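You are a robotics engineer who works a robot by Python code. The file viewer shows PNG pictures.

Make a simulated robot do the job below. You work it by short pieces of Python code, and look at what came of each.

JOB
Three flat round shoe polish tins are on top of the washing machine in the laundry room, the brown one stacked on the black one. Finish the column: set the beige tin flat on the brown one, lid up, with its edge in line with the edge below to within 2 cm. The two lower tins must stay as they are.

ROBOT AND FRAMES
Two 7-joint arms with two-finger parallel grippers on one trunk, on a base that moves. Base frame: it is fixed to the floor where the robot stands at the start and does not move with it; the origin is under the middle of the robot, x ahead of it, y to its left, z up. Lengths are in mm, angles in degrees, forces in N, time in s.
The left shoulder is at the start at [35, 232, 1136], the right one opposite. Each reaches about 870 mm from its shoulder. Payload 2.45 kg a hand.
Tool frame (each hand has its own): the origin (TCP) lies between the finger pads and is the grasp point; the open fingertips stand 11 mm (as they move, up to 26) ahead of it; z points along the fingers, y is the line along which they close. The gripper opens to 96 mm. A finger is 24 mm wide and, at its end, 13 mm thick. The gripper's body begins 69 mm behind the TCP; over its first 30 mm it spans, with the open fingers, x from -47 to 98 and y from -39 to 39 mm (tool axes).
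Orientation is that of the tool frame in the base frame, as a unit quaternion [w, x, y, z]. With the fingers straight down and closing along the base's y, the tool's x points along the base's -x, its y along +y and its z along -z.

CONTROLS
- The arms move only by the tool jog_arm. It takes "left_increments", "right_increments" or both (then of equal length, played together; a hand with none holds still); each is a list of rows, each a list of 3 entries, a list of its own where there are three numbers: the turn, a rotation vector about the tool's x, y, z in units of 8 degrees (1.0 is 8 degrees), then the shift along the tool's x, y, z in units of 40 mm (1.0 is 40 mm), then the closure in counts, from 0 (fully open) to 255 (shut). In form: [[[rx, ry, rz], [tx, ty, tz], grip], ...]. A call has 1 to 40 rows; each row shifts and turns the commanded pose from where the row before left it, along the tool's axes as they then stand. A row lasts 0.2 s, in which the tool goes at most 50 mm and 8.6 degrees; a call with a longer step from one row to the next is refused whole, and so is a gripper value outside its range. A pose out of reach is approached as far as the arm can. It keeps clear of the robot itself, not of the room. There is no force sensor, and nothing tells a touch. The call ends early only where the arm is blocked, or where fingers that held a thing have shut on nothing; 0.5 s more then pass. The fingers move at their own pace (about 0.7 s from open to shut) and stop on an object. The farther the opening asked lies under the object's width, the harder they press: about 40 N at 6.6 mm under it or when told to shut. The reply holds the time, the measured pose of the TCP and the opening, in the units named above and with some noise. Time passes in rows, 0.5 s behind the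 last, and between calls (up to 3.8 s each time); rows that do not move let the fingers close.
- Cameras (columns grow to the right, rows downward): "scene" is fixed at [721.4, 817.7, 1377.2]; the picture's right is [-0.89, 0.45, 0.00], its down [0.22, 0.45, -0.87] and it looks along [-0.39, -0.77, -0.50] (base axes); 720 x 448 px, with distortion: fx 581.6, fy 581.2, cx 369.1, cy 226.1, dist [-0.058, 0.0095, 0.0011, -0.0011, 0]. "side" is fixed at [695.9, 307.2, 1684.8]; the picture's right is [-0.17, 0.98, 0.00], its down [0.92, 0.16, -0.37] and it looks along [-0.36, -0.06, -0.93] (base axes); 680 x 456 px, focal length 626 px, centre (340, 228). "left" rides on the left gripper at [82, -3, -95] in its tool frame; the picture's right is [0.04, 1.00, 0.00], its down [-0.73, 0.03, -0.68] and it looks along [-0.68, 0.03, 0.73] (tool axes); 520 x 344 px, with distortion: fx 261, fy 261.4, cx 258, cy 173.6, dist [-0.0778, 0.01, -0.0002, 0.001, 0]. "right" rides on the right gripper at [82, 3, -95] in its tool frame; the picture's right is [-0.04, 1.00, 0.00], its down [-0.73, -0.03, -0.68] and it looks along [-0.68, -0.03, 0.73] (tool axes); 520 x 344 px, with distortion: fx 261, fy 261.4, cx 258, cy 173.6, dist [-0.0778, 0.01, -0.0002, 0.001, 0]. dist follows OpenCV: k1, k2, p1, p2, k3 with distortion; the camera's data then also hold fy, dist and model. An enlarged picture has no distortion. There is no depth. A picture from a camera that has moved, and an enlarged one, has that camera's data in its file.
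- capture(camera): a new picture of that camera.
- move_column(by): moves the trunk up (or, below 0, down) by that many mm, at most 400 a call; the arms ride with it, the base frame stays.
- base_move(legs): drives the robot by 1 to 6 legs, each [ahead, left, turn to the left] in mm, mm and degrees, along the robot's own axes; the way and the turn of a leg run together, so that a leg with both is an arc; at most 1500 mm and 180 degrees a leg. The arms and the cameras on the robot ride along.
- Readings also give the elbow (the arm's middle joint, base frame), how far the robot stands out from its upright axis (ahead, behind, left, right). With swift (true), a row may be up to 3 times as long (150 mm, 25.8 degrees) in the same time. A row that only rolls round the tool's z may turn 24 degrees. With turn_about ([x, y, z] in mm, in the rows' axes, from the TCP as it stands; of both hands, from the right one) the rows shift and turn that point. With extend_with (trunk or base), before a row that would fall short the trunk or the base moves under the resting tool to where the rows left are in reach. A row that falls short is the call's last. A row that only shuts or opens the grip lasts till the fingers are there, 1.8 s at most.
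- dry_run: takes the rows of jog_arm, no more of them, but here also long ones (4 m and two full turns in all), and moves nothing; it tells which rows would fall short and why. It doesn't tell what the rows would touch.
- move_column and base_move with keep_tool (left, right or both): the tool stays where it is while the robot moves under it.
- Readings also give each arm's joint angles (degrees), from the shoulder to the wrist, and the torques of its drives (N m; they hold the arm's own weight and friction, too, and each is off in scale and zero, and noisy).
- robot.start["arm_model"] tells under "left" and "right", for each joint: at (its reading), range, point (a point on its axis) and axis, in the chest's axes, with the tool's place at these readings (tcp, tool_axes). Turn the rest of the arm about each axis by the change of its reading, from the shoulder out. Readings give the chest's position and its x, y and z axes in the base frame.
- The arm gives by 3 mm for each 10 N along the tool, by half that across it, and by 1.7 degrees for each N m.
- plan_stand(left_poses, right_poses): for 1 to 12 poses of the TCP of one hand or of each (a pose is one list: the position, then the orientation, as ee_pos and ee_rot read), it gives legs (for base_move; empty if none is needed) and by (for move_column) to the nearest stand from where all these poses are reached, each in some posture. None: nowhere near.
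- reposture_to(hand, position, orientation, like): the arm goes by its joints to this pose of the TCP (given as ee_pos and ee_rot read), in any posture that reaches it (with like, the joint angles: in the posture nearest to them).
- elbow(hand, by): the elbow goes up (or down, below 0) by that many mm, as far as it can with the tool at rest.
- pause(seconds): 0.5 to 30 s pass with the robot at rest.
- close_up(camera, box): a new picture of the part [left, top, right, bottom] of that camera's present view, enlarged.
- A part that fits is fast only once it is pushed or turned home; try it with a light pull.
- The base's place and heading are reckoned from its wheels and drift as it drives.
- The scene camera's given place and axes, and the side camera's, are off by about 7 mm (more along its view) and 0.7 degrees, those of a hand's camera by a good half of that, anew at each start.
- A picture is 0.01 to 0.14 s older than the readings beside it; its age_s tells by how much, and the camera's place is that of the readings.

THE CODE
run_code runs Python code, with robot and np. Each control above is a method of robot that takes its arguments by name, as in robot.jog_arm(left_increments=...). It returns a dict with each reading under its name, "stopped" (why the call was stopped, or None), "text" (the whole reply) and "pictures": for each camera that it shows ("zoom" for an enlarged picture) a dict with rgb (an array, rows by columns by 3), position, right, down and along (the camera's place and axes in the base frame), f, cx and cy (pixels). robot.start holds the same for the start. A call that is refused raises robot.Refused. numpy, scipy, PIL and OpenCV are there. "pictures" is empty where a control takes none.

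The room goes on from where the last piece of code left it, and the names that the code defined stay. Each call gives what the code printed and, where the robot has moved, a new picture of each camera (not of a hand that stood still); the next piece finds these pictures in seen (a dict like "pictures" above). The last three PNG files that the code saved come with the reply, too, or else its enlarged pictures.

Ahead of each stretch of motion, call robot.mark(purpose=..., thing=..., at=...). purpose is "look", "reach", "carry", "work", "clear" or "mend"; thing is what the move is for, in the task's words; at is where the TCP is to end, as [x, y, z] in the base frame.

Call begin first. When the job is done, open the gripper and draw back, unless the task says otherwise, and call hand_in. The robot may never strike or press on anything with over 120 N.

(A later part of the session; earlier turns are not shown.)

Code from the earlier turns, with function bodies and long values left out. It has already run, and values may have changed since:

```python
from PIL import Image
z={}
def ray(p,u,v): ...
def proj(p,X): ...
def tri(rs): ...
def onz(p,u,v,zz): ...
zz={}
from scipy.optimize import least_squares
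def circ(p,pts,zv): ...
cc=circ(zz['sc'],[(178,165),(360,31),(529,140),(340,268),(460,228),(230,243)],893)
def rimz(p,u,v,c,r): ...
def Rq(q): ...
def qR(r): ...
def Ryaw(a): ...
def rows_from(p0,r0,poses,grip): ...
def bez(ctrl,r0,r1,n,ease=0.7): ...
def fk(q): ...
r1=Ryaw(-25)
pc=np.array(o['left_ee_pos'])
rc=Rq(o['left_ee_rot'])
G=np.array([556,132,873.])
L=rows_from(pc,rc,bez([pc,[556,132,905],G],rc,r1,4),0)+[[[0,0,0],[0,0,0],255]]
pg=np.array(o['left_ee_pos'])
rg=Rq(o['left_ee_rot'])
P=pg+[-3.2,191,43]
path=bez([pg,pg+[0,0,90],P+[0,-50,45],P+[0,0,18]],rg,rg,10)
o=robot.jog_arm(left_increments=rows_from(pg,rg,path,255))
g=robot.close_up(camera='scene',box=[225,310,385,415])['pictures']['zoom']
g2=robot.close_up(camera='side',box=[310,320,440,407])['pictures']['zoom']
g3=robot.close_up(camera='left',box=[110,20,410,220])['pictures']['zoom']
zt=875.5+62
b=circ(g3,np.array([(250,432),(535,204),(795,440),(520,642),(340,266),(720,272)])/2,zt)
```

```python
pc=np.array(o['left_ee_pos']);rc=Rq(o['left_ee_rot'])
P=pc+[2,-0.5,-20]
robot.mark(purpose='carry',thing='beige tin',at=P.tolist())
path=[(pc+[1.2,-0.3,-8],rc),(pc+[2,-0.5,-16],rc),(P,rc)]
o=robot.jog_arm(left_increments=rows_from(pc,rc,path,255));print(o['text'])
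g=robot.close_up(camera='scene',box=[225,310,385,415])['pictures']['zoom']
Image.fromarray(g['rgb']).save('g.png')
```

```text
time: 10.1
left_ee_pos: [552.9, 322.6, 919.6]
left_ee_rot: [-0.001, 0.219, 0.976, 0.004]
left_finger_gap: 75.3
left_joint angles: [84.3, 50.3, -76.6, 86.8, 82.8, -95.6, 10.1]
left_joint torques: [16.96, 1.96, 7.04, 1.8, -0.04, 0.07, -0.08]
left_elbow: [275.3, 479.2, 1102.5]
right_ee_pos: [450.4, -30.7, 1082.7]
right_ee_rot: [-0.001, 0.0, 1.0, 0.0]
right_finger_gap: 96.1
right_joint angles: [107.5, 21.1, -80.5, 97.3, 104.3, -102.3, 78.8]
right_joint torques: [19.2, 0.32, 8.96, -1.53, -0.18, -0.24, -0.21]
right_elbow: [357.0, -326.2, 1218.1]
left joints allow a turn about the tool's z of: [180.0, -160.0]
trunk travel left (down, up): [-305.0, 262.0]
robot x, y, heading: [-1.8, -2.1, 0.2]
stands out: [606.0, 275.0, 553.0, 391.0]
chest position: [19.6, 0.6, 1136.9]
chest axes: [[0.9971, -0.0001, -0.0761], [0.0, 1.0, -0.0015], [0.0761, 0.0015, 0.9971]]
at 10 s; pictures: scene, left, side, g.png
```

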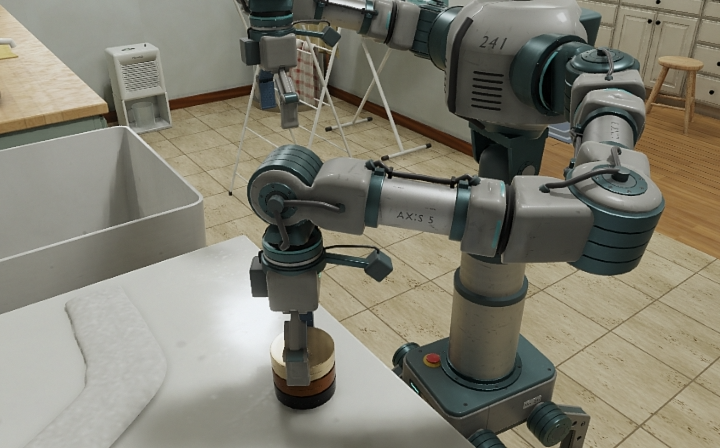

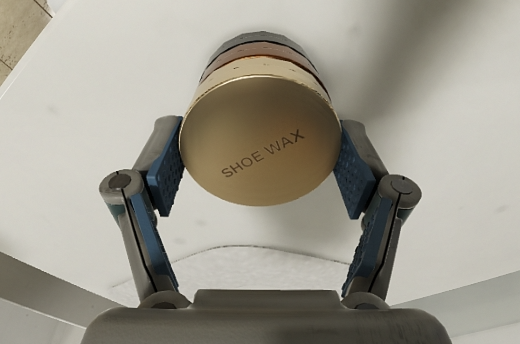

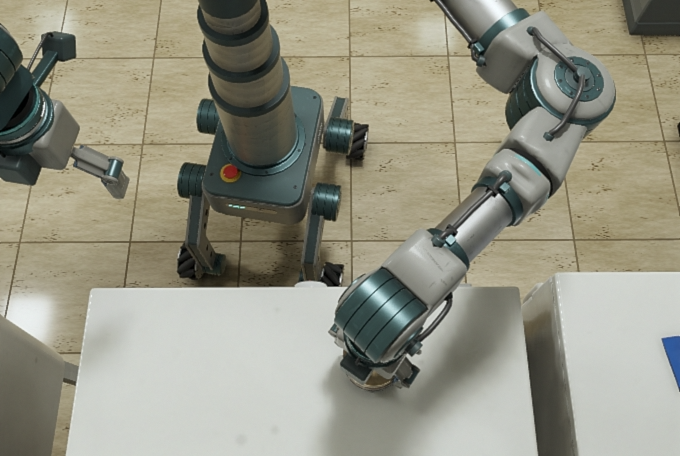

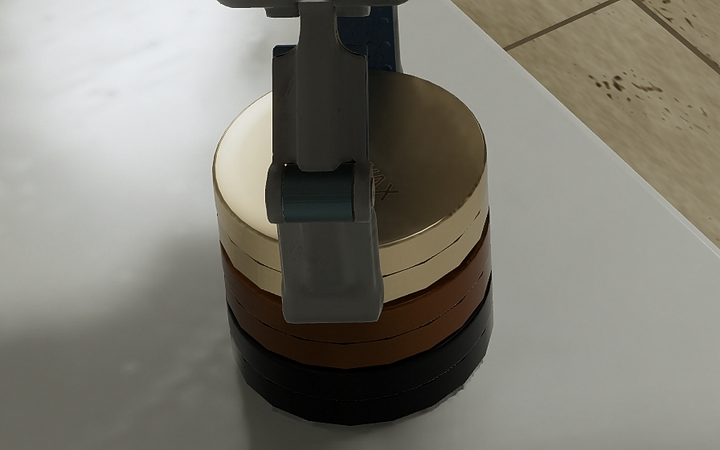

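```python
pc=np.array(o['left_ee_pos']);rc=Rq(o['left_ee_rot'])
P=pc+[0,0,-1.5]
E=P+[-35,35,115]
robot.mark(purpose='clear',thing='beige tin',at=E.tolist())
L=rows_from(pc,rc,[(P,rc)],255)+[[[0,0,0],[0,0,0],0]]+rows_from(P,rc,bez([P,P+[0,0,60],P+[0,0,90],E],rc,rc,5),0)
o=robot.jog_arm(left_increments=L);print(o['text'])
g=robot.close_up(camera='scene',box=[225,310,385,415])['pictures']['zoom']
Image.fromarray(g['rgb']).save('g.png')
g2=robot.close_up(camera='side',box=[310,320,440,407])['pictures']['zoom']
Image.fromarray(g2['rgb']).save('g2.png')
```

```text
time: 12.1
left_ee_pos: [520.7, 356.2, 1029.7]
left_ee_rot: [0.0, 0.218, 0.976, 0.003]
left_finger_gap: 95.9
left_joint angles: [93.8, 56.1, -72.1, 91.2, 89.6, -107.6, 9.6]
left_joint torques: [16.87, -0.12, 7.18, 0.12, -0.06, -0.2, -0.1]
left_elbow: [251.3, 499.8, 1147.8]
right_ee_pos: [450.9, -30.4, 1082.4]
right_ee_rot: [-0.001, 0.0, 1.0, 0.0]
right_finger_gap: 96.1
right_joint angles: [107.5, 21.1, -80.5, 97.3, 104.3, -102.3, 78.7]
right_joint torques: [18.49, 0.98, 8.91, -0.79, -0.01, -0.22, -0.11]
right_elbow: [357.0, -326.2, 1218.1]
left joints allow a turn about the tool's z of: [180.0, -160.0]
trunk travel left (down, up): [-305.0, 262.0]
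robot x, y, heading: [-1.8, -2.1, 0.2]
stands out: [573.0, 275.0, 578.0, 391.0]
chest position: [20.6, 2.0, 1136.8]
chest axes: [[0.9971, -0.0003, -0.0763], [0.0002, 1.0, -0.002], [0.0763, 0.002, 0.9971]]
at 12 s; pictures: scene, left, side, g.png, g2.png
```

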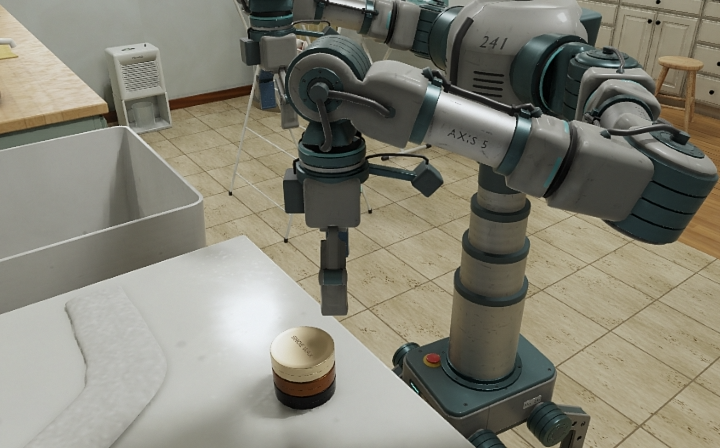

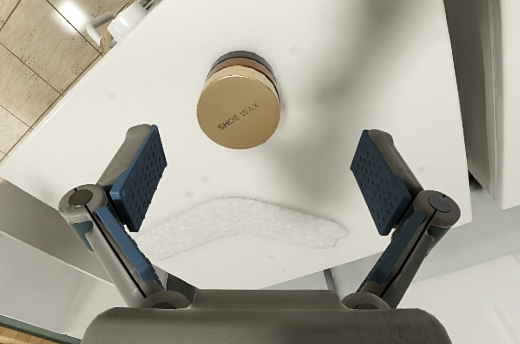

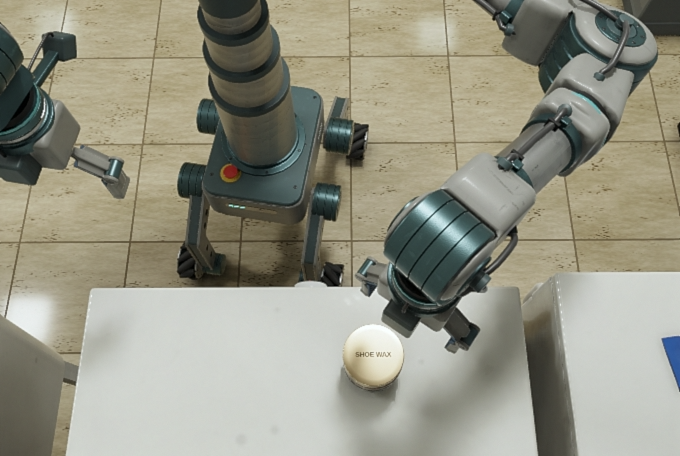

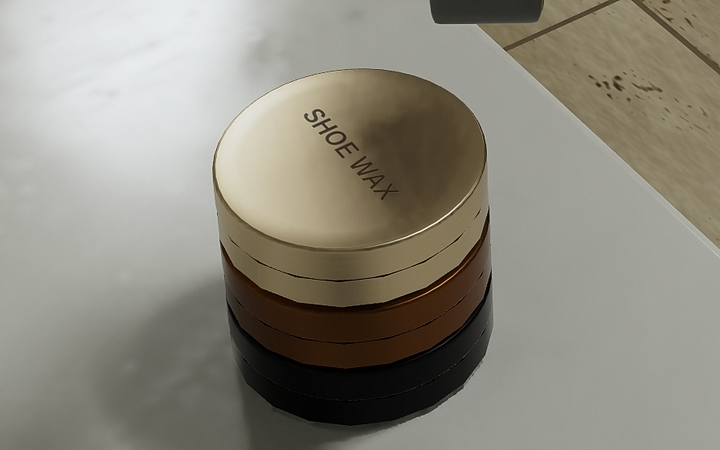

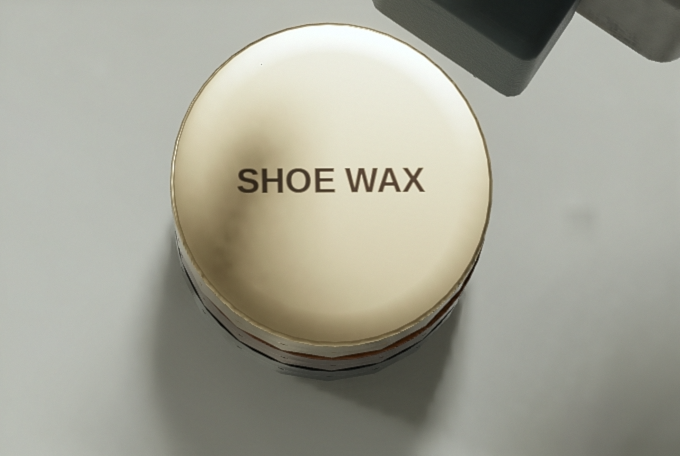

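```python
print('beige now (side)',circ(g2,[(170,184),(331,23),(493,184),(331,346)],914.5),'brown at start',circ(z['side'],[(449,251),(533,166),(618,251),(533,336)],893))
f=robot.close_up(camera='scene',box=[240,335,370,415])['pictures']['zoom']
Image.fromarray(np.vstack([zz['sc']['rgb'],f['rgb']])).save('cmp.png')
```

```text
beige now (side) (array([552.5, 323.6,  37.7]), np.float64(0.08)) brown at start (array([552.2, 324.5,  37.5]), np.float64(0.0))
at 12 s; pictures: cmp.png
```

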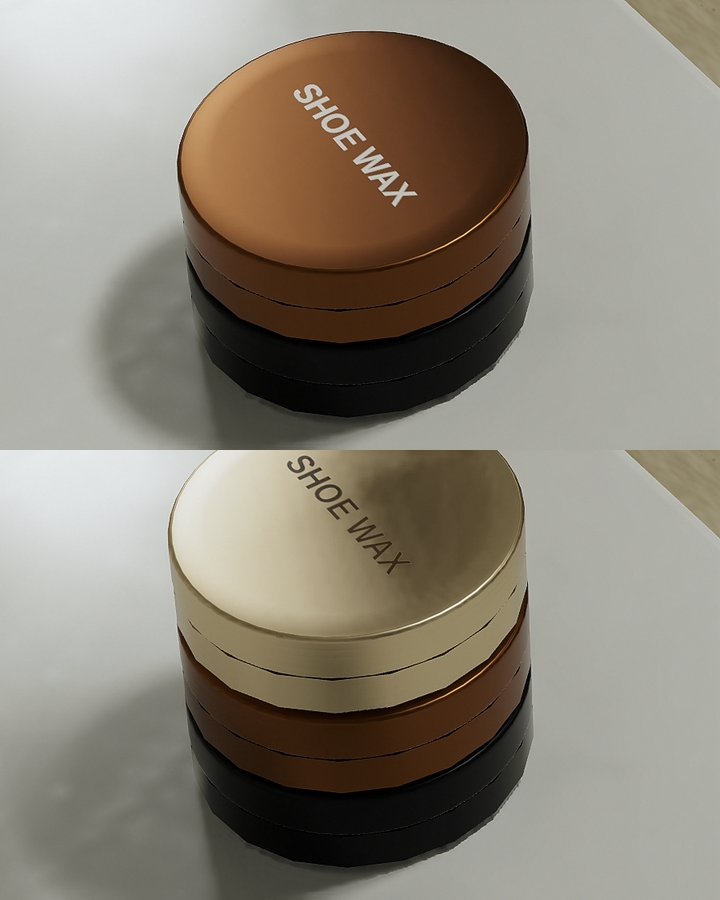

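Request:
hand_in()

```text
Handed in.
```

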